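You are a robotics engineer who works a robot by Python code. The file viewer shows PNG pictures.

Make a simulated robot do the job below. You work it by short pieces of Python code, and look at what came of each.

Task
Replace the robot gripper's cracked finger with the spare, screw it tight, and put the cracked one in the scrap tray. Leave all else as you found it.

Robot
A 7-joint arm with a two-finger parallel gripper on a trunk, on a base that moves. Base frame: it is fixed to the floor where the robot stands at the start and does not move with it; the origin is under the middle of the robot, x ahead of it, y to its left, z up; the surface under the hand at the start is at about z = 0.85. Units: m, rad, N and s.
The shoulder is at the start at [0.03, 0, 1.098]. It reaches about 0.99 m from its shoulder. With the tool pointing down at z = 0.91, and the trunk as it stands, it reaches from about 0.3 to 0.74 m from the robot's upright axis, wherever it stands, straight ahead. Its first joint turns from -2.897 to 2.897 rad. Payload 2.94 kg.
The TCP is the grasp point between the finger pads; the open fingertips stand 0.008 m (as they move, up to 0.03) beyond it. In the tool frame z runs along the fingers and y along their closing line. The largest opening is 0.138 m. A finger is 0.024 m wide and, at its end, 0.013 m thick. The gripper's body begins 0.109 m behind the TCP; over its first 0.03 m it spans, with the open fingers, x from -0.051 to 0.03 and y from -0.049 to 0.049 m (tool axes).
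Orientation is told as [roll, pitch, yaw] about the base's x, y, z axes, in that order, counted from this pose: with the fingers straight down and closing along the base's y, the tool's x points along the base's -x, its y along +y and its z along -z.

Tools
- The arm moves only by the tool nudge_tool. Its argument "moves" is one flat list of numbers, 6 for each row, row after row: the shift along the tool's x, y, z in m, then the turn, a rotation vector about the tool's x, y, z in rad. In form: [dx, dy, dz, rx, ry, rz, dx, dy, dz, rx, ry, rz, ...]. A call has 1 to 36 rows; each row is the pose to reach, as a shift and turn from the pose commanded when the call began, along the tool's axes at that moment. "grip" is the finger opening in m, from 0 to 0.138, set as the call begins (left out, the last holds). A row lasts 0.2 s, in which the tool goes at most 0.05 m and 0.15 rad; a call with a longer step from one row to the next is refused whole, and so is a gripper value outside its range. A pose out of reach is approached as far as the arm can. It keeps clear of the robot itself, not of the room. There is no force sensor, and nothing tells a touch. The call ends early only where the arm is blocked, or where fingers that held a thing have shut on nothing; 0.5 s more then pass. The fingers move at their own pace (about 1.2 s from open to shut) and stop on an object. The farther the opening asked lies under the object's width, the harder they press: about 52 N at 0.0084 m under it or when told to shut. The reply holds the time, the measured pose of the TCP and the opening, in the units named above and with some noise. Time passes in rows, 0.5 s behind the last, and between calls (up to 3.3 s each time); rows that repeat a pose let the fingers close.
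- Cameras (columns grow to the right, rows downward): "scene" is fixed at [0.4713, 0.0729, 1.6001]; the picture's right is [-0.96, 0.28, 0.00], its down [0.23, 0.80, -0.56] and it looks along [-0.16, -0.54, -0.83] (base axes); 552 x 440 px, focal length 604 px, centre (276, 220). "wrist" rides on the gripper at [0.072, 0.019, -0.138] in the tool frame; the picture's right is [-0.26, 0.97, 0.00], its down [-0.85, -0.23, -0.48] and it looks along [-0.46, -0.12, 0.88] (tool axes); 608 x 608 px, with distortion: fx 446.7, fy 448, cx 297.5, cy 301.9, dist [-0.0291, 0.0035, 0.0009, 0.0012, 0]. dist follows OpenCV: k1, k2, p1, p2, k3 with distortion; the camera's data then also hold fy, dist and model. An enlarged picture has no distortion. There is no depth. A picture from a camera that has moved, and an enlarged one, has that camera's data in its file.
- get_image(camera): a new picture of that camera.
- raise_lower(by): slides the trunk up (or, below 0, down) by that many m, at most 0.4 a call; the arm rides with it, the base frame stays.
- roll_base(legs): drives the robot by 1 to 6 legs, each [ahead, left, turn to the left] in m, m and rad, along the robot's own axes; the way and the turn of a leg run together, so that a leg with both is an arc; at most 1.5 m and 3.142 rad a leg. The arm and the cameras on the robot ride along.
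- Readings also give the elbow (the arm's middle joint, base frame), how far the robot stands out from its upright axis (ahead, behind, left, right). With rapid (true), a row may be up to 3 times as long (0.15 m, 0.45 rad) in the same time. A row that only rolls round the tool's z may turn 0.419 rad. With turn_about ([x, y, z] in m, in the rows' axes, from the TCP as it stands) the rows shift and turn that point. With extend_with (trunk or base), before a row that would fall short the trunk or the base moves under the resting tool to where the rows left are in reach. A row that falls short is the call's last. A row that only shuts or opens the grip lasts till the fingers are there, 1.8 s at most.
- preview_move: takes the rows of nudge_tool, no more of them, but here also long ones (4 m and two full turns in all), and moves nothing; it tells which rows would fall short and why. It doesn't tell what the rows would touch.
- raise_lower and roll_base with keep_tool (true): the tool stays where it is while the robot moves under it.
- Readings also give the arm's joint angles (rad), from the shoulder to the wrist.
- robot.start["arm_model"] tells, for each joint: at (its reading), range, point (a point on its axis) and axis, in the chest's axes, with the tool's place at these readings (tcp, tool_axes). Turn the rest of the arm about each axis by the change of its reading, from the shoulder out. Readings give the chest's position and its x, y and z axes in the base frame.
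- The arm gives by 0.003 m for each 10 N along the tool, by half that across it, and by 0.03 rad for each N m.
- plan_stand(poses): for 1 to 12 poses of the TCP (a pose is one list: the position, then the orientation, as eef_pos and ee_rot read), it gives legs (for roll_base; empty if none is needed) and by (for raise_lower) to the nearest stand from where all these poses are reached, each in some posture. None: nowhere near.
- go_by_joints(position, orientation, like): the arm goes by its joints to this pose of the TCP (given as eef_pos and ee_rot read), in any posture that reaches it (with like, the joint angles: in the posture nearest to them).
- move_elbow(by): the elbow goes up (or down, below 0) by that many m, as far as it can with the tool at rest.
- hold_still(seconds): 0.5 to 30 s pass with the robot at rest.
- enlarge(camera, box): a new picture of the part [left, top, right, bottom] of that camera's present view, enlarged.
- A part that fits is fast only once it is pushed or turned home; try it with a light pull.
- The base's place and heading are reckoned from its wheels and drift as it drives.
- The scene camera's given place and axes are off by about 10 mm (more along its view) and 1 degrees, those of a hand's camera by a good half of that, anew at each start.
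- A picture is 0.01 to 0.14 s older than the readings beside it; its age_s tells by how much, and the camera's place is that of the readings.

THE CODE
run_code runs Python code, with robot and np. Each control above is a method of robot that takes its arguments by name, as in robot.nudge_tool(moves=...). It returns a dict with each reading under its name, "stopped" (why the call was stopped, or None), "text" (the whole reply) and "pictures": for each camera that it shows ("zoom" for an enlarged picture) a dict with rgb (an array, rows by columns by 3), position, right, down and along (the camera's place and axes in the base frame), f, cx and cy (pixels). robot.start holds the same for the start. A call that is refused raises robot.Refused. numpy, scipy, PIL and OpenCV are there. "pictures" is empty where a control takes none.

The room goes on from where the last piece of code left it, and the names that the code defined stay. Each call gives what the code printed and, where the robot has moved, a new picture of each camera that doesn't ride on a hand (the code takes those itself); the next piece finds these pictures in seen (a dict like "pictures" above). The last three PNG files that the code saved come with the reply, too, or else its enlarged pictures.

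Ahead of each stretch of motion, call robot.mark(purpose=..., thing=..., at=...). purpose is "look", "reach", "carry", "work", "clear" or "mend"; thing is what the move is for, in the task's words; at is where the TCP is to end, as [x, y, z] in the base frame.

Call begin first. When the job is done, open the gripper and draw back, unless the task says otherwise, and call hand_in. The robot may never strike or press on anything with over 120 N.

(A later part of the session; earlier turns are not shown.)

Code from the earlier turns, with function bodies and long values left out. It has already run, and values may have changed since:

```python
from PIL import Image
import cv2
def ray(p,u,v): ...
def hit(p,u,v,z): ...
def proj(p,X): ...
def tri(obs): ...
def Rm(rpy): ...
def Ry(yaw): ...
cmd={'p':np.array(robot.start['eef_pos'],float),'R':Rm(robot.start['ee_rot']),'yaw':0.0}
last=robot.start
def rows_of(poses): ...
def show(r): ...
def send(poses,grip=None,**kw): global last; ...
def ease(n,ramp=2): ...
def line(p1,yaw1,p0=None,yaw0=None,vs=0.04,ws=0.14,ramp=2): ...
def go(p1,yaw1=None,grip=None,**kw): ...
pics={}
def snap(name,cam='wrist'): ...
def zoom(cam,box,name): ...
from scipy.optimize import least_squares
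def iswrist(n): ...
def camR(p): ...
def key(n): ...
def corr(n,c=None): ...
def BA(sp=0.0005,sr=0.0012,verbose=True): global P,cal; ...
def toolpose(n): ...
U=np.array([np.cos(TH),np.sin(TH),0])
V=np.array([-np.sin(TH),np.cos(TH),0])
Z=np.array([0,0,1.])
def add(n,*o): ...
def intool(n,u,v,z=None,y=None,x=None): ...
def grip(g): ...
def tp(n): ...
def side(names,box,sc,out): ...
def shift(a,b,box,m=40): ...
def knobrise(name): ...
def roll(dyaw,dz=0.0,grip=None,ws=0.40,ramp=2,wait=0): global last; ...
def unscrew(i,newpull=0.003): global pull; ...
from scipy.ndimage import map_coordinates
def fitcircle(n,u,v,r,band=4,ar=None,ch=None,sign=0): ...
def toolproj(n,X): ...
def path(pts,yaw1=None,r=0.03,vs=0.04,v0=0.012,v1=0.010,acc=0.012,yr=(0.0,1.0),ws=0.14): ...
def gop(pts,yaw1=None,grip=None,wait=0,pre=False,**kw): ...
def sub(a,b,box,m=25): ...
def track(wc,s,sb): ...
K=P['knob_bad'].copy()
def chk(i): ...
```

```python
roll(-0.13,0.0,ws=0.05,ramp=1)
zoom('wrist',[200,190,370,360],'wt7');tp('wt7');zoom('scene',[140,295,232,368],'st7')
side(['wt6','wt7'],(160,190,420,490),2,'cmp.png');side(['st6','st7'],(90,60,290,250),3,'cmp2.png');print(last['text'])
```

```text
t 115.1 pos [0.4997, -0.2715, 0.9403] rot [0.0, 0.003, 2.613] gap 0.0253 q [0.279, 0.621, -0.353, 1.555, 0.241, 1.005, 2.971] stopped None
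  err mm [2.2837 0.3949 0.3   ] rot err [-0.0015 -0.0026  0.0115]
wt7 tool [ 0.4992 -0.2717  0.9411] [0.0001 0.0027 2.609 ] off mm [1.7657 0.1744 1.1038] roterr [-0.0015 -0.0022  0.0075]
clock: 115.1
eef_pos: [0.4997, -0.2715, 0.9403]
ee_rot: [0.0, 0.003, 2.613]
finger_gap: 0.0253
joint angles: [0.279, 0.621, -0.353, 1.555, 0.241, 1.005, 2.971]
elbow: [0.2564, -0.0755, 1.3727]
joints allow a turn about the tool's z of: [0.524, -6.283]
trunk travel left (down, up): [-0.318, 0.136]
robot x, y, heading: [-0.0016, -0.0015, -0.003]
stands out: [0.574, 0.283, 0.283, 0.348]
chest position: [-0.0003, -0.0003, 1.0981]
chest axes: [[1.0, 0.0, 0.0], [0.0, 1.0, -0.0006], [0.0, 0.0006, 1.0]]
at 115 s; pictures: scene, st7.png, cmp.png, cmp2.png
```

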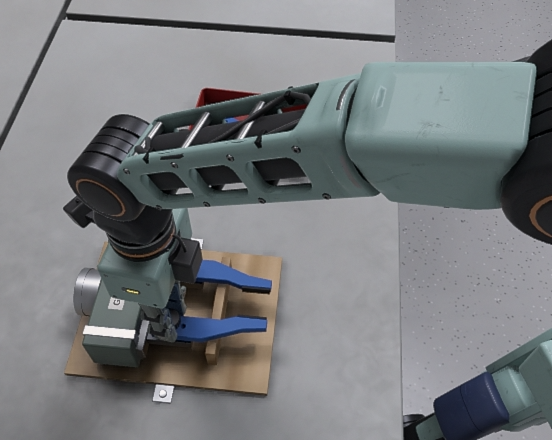

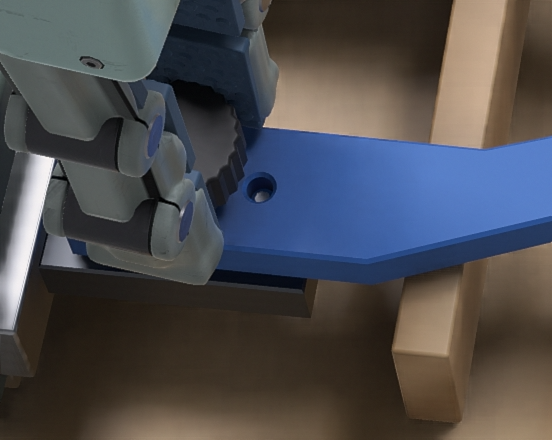

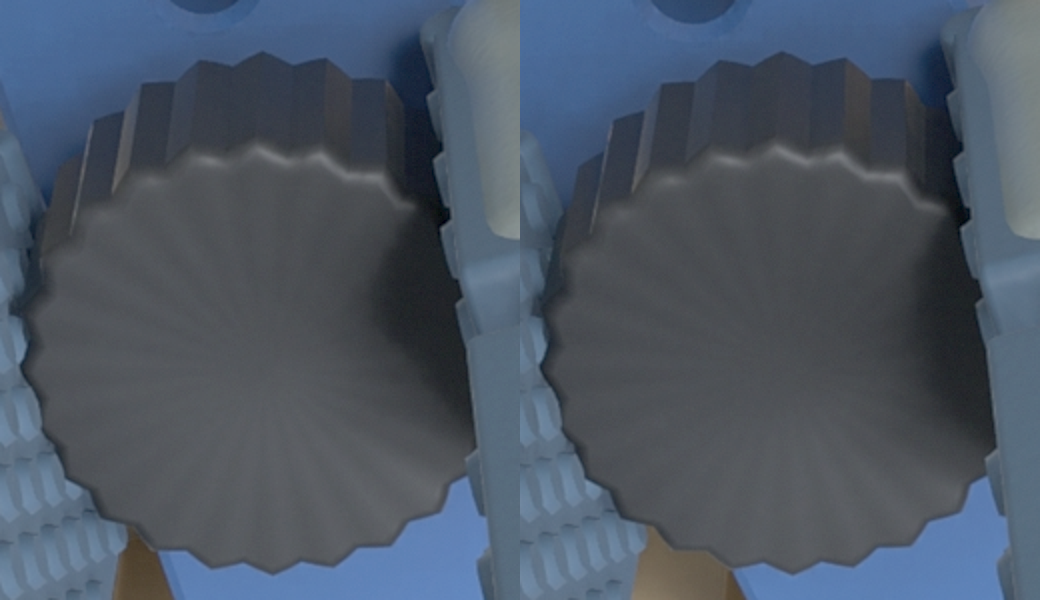

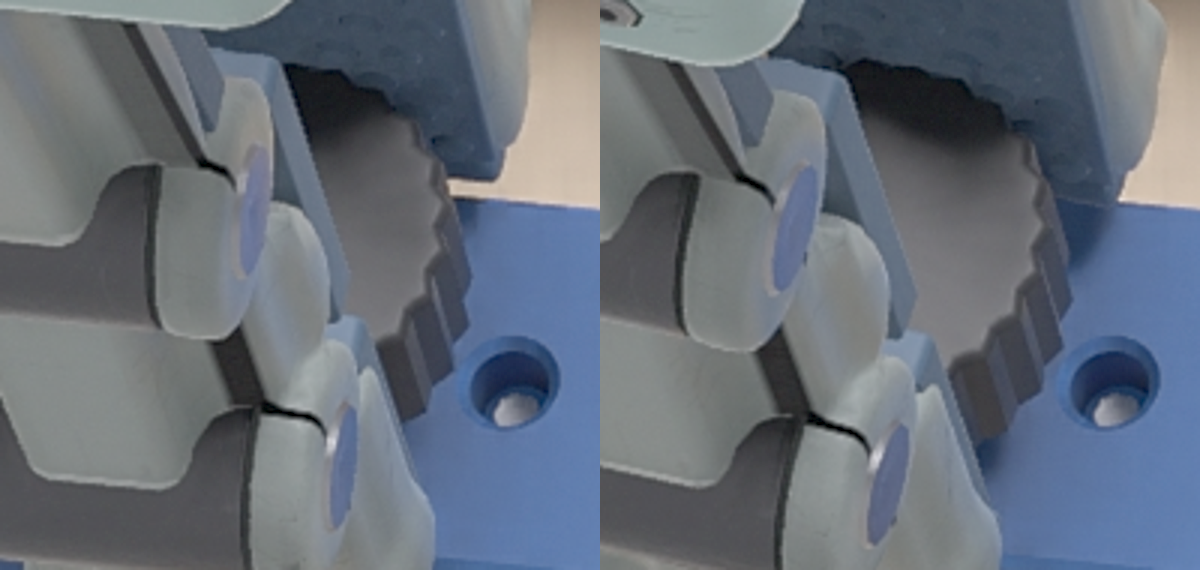

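```python
roll(-0.33,-0.0001,ws=0.07,ramp=1)
zoom('wrist',[200,190,370,360],'wt8');tp('wt8');zoom('scene',[140,295,232,368],'st8')
side(['wt7','wt8'],(160,190,420,490),2,'cmp.png');side(['st7','st8'],(90,60,290,250),3,'cmp2.png');print(last['text'])
```

```text
t 116.6 pos [0.4998, -0.2714, 0.9402] rot [-0.005, -0.005, 2.287] gap 0.0253 q [-0.066, 0.794, -0.916, 1.55, 0.679, 1.143, 2.997] stopped None
  err mm [2.3837 0.4949 0.3   ] rot err [ 0.0071 -0.0005  0.0155]
wt8 tool [ 0.4989 -0.2727  0.9405] [-0.0054 -0.0069  2.2846] off mm [ 1.4712 -0.8449  0.6047] roterr [0.0087 0.0004 0.0131]
clock: 116.6
eef_pos: [0.4998, -0.2714, 0.9402]
ee_rot: [-0.005, -0.005, 2.287]
finger_gap: 0.0253
joint angles: [-0.066, 0.794, -0.916, 1.55, 0.679, 1.143, 2.997]
elbow: [0.3024, -0.0087, 1.3362]
joints allow a turn about the tool's z of: [0.175, -6.283]
trunk travel left (down, up): [-0.318, 0.136]
robot x, y, heading: [-0.0016, -0.0015, -0.003]
stands out: [0.555, 0.283, 0.283, 0.363]
chest position: [-0.0002, -0.0005, 1.098]
chest axes: [[1.0, 0.0, -0.0002], [0.0, 1.0, -0.0004], [0.0002, 0.0004, 1.0]]
at 117 s; pictures: scene, st8.png, cmp.png, cmp2.png
```

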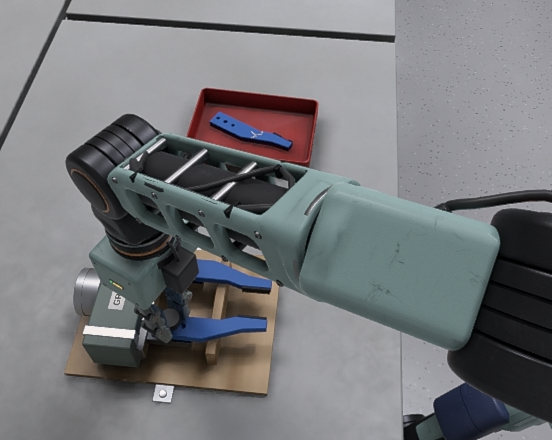

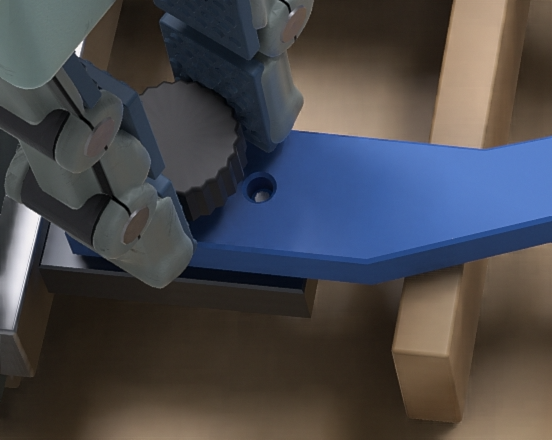

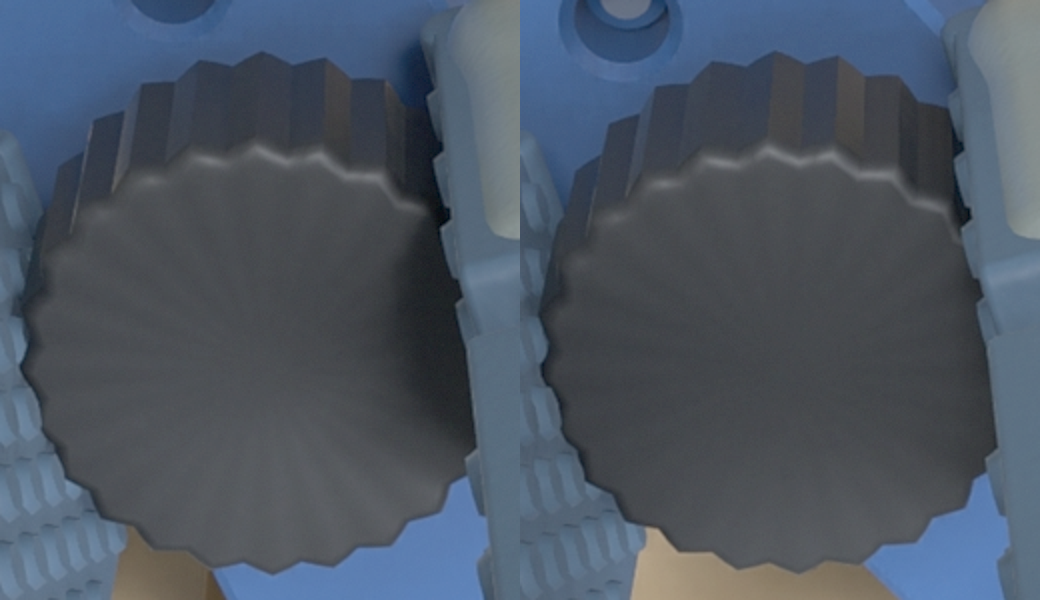

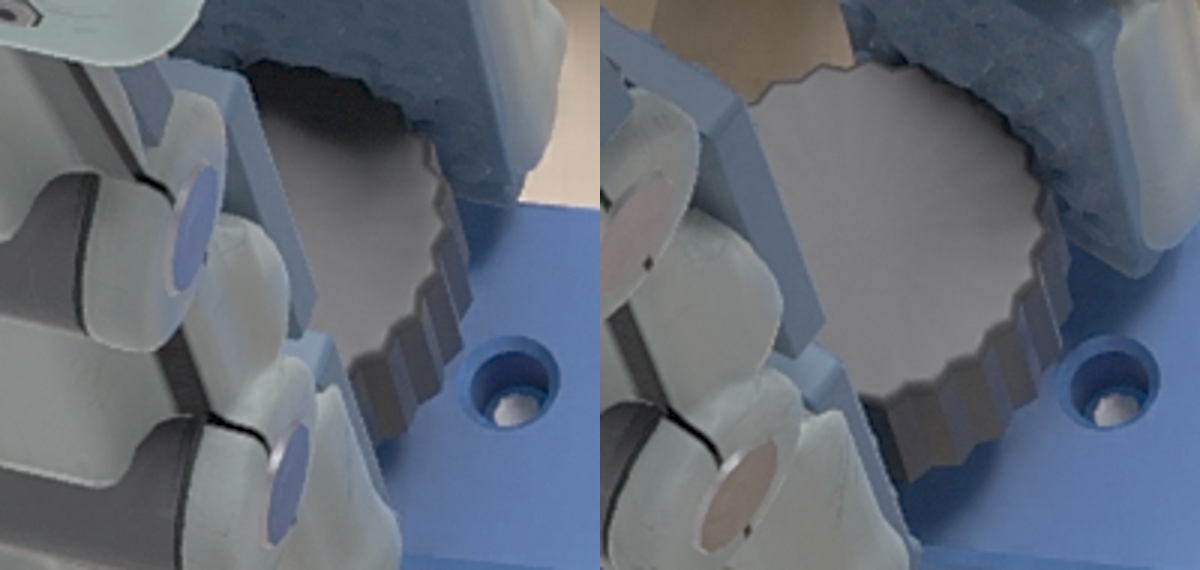

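```python
pv=robot.preview_move(moves=[0,0,0,0,0,0.03,0,0,0,0,0,0.06,0,0,0,0,0,0.09,0,0,0,0,0,0.11])['text'];print(pv)
if 'every row' in pv:
    roll(-0.11,0.0,ws=0.04,ramp=1)
    zoom('wrist',[200,190,370,360],'wt9');tp('wt9');zoom('scene',[140,295,232,368],'st9')
    side(['wt8','wt9'],(160,190,420,490),2,'cmp.png');side(['st8','st9'],(90,60,290,250),3,'cmp2.png');print(last['text'])
    print(sub('st8','st9',(198,160,240,215),8),sub('st7','st8',(210,150,245,205),8))
```

```text
every row is in reach
t 117.7 pos [0.5, -0.2725, 0.9412] rot [-0.006, 0.003, 2.179] gap 0.0253 q [-0.171, 0.913, -1.134, 1.557, 0.866, 1.239, 2.991] stopped None
  err mm [ 2.5837 -0.6051  1.3   ] rot err [ 0.0009 -0.0066  0.0175]
wt9 tool [ 0.4985 -0.2714  0.9402] [-0.0044  0.0002  2.1784] off mm [1.0393 0.4486 0.2707] roterr [ 0.0023 -0.0038  0.017 ]
clock: 117.7
eef_pos: [0.5, -0.2725, 0.9412]
ee_rot: [-0.006, 0.003, 2.179]
finger_gap: 0.0253
joint angles: [-0.171, 0.913, -1.134, 1.557, 0.866, 1.239, 2.991]
elbow: [0.3245, 0.0204, 1.3075]
joints allow a turn about the tool's z of: [0.0, -6.283]
trunk travel left (down, up): [-0.318, 0.136]
robot x, y, heading: [-0.0016, -0.0015, -0.003]
stands out: [0.555, 0.283, 0.283, 0.364]
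chest position: [-0.0007, 0.0012, 1.097]
chest axes: [[1.0, 0.0, -0.0002], [0.0, 1.0, -0.0003], [0.0002, 0.0003, 1.0]]
(array([-3.1562,  2.8289], dtype=float32), 0.9749403595924377) (array([-1.0083,  2.0405], dtype=float32), 0.9433510303497314)
at 118 s; pictures: scene, st9.png, cmp.png, cmp2.png
```

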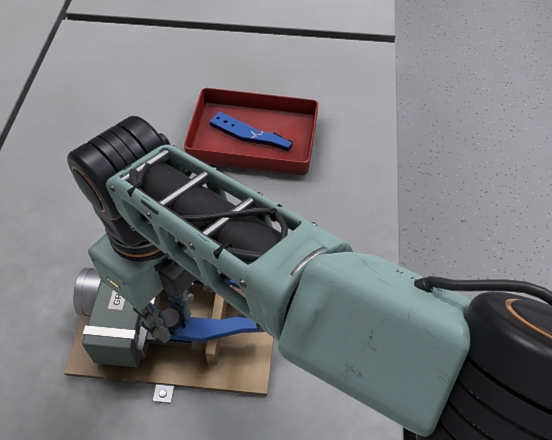

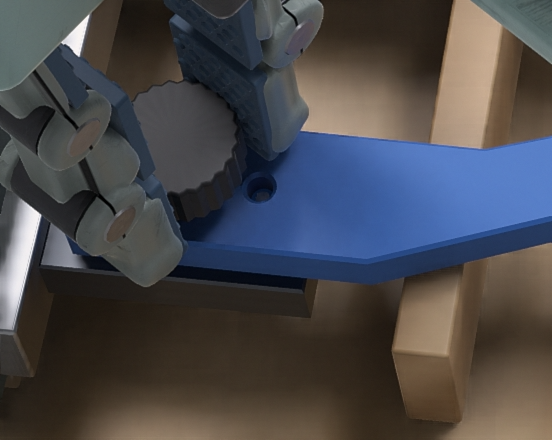

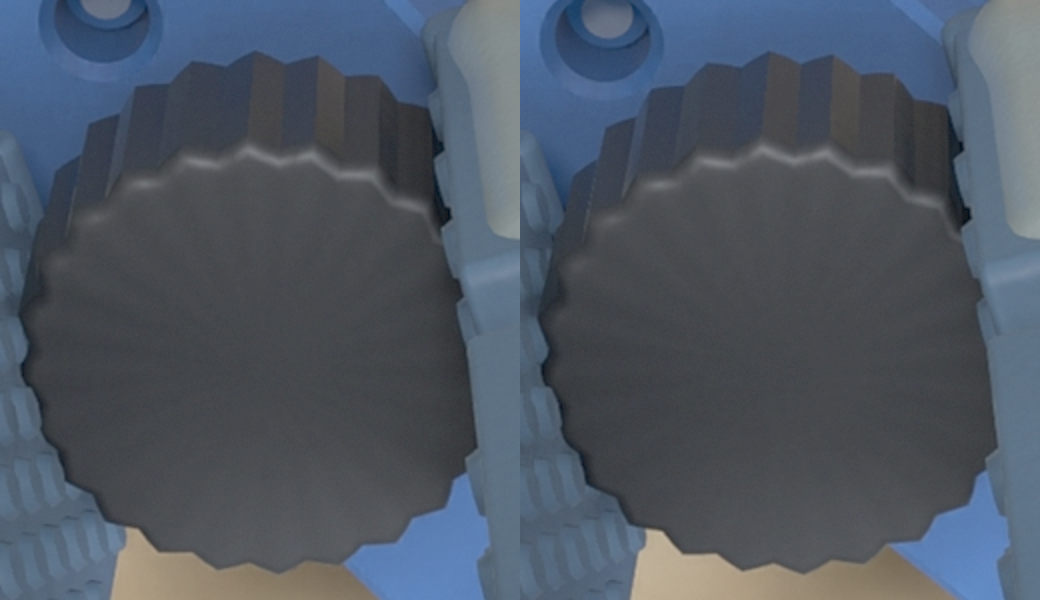

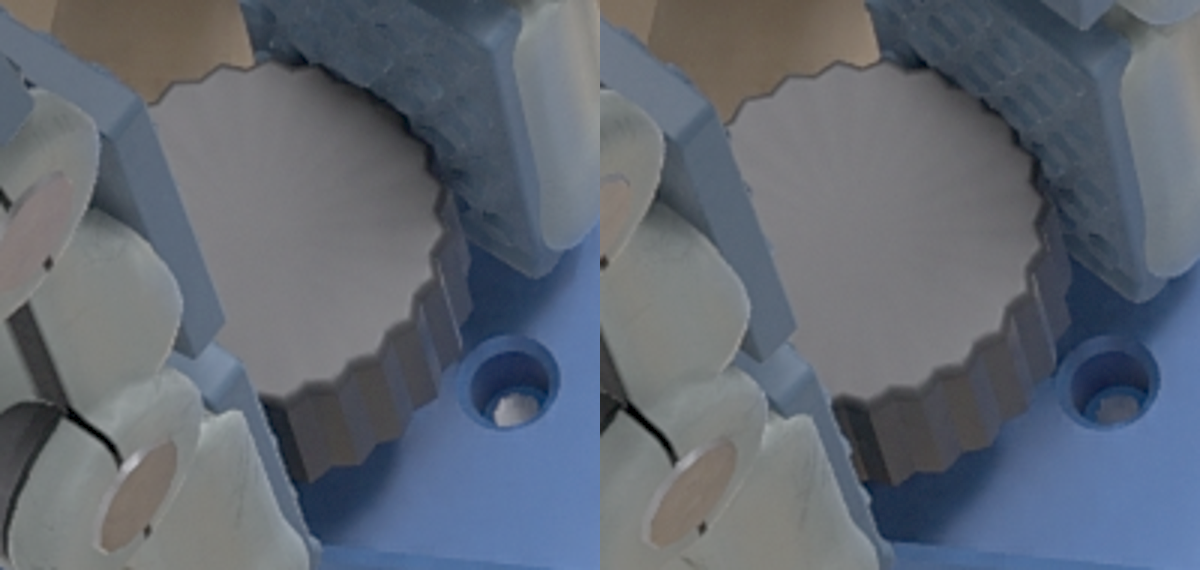

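```python
acc=[robot.enlarge(camera='scene',box=[140,295,232,368])['pictures']['zoom']['rgb'].astype(float) for _ in range(6)]
now=np.mean(acc,0);orig=pics['zs0']['rgb'].astype(float)
def contour(im,xs,y0,y1,f):
    out=[]
    g=cv2.GaussianBlur(f(im),(0,0),0.8)
    for x in xs:
        c=g[y0:y1,x];d=np.abs(np.gradient(c));k=d[2:-2].argmax()+2
        w=d[k-2:k+3];out.append(y0+(w*np.arange(k-2,k+3)).sum()/w.sum())
    return np.array(out)
xs=np.arange(162,196)
for nm,im in [('orig',orig),('0.875 turn out',pics['s5b']['rgb'].astype(float)),('now',now)]:
    a=contour(im,xs,70,92,lambda i:i[...,0]);b=contour(im,np.arange(186,203),210,228,lambda i:i[...,2]-i[...,0])
    e=contour(im,np.arange(270,340),245,262,lambda i:i[...,2])
    print(nm,a.mean().round(2),b.mean().round(2),'finger edge',e.mean().round(2))
```

```text
orig 81.64 218.38 finger edge 252.57
0.875 turn out 79.05 216.68 finger edge 256.23
now 81.61 218.5 finger edge 255.71
at 118 s; pictures: 206_zoom.png, 207_zoom.png, 208_zoom.png
```

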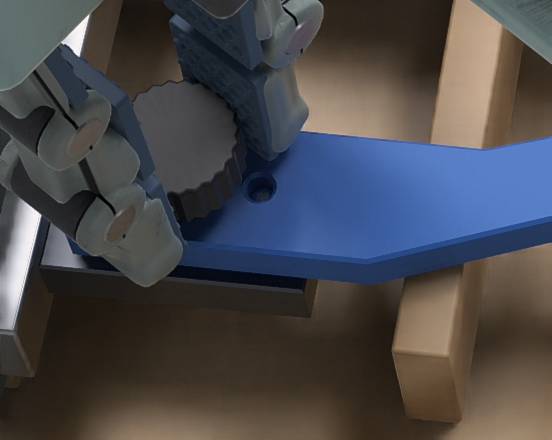

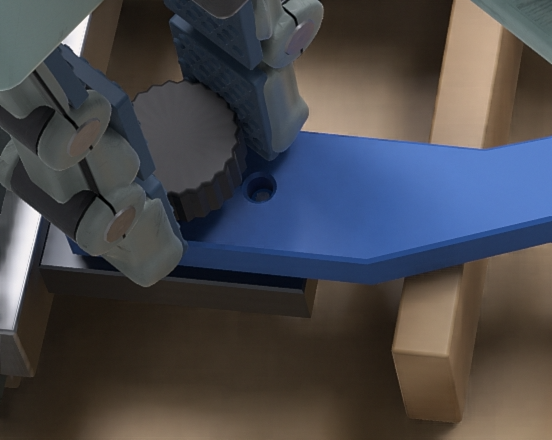

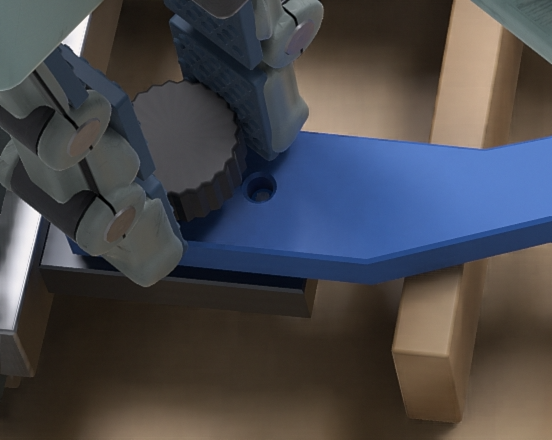

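```python
E=cmd['p']+Z*0.17-U*0.13-V*0.06
robot.mark(purpose='clear',thing="thumb screw of the spare finger, now tight",at=list(map(float,E)))
pts=[cmd['p']+Z*0.09,E]
gop(pts,cmd['yaw']+0.9,pre=True,yr=(0.0,1.0),r=0.04)
gop(pts,cmd['yaw']+0.9,grip=0.05,wait=1,yr=(0.0,1.0),r=0.04)
snap('wF');zoom('scene',[170,60,330,188],'sFt');zoom('scene',[140,295,232,368],'sFk');zoom('scene',[140,240,280,360],'sF')
print('knob',sub('zs0','sFk',(105,75,250,225),8),'rear',sub('zs0','sFk',(66,195,110,256),8),'hole',sub('zs0','sFk',(245,168,282,205),8))
Image.fromarray(pics['wF']['rgb']).save('wF.png')
```

```text
10 every row is in reach
t 120.8 pos [0.3554, -0.2784, 1.1093] rot [-0.001, -0.002, 3.059] gap 0.0496 q [-0.342, 0.358, -1.309, 1.723, 0.354, 1.34, 2.187] stopped None
  err mm [ 1.0508 -0.8642 -0.6   ] rot err [ 0.0012  0.0019 -0.0025]
knob (array([-0.0742, -0.2844], dtype=float32), 0.9914883971214294) rear (array([-0.2386, -0.962 ], dtype=float32), 0.9961517453193665) hole (array([-0.0907, -0.0134], dtype=float32), 0.9938557744026184)
at 121 s; pictures: scene, sFk.png, sF.png, wF.png
```

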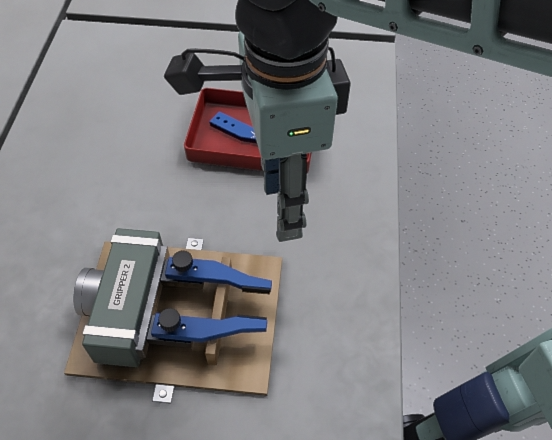

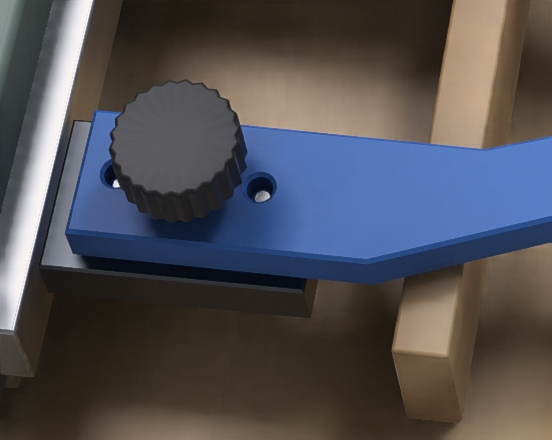

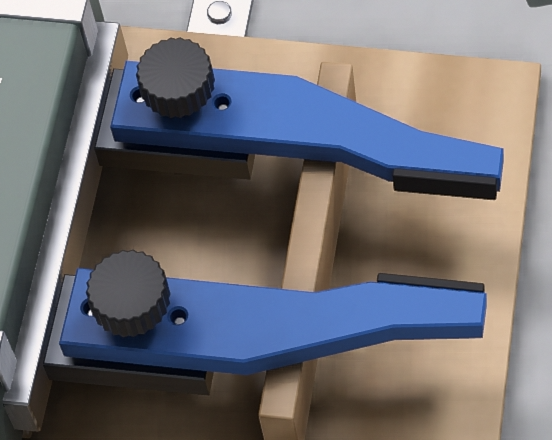

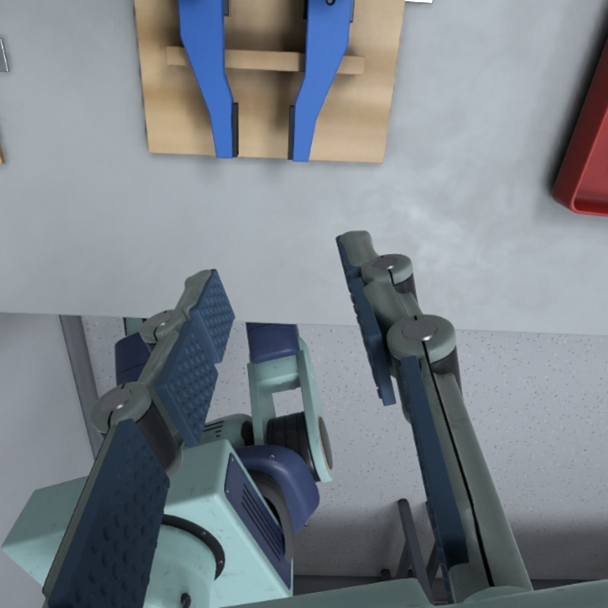

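```python
now=np.mean([robot.enlarge(camera='scene',box=[140,295,232,368])['pictures']['zoom']['rgb'].astype(float) for _ in range(6)],0)
Sx=corr('zs0');Kc=hit(Sx,176,137.5,0.9265)
def polar(im,c,ph,R,A):
    X=np.stack([c[0]+R*np.cos(A+ph),c[1]+R*np.sin(A+ph),c[2]+0*R],-1).reshape(-1,3);uv=proj(Sx,X)
    return map_coordinates(im,[uv[:,1],uv[:,0]],order=3).reshape(R.shape)
def rim(im):
    g=cv2.GaussianBlur(im[...,0],(0,0),0.7);rr=np.arange(0.0105,0.0142,0.00003);aa=np.radians(np.arange(0,360,1.0));R,A=np.meshgrid(rr,aa)
    v=polar(g,Kc,0,R,A);out=[]
    for row in v:
        b=row[:15].mean();k=np.argmax(row<b*0.86);out.append(rr[k] if k>0 else np.nan)
    r=np.array(out);ok=~np.isnan(r)
    M=np.stack([np.ones(360),np.cos(aa),np.sin(aa),np.cos(24*aa),np.sin(24*aa)],1)
    return r,M,ok
r0,M,ok0=rim(orig);r1,_,ok1=rim(now);ok=ok0&ok1;print(ok.sum())
for r in (r0,r1):
    x=least_squares(lambda x:(M[ok]@x-r[ok]*1000),np.r_[12,0,0,0,0.],loss='soft_l1',f_scale=0.05).x;print(x,'phase',np.arctan2(x[4],x[3])/24)
print('1 mm of height looks like',(hit(Sx,*proj(Sx,Kc+Z*0.001)[0],0.9265)-Kc)*1000)
pics['avg']={'rgb':now.astype(np.uint8)}
print('static ref',sub('zs0','avg',(385,335,470,430),6),sub('zs0','avg',(10,240,60,380),6))
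side(['zs0','avg'],(90,60,290,250),3,'cmp2.png')
```

```text
360
[12.2268  0.3046 -0.344  -0.221   0.0092] phase 0.12917409705262006
[12.2031  0.3152 -0.3378 -0.1961 -0.0861] phase -0.11365685882047143
1 mm of height looks like [ 0.0381 -0.5113  0.    ]
static ref (array([ 0.0331, -0.4278], dtype=float32), 0.9923452734947205) (array([-0.108 , -0.2355], dtype=float32), 0.9989398717880249)
at 121 s; pictures: cmp2.png
```

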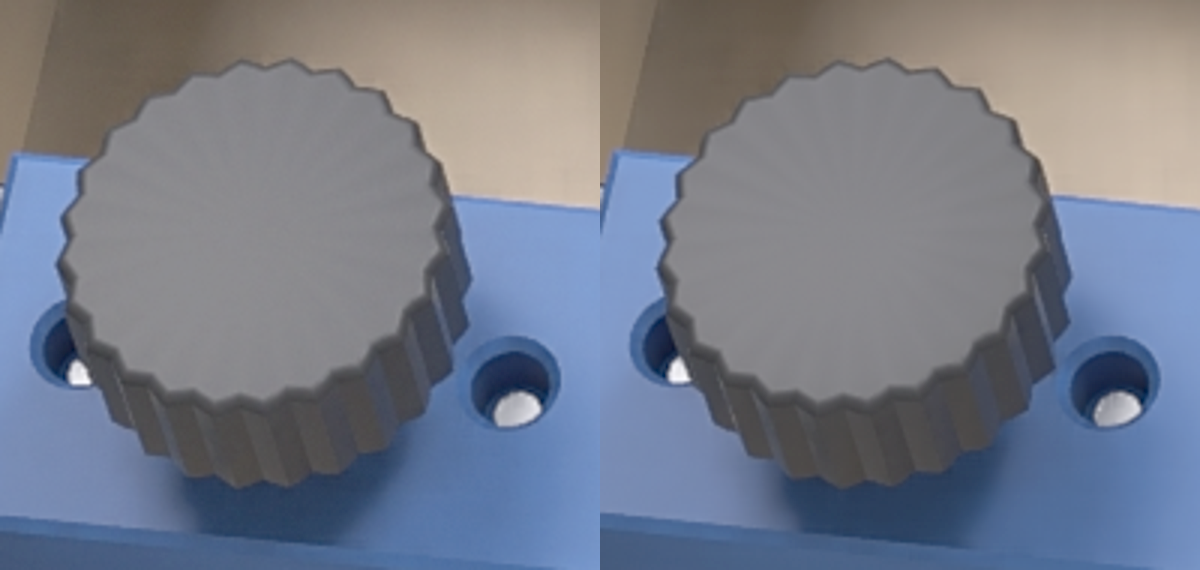

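Request:
hand_in()

```text
Handed in.
```

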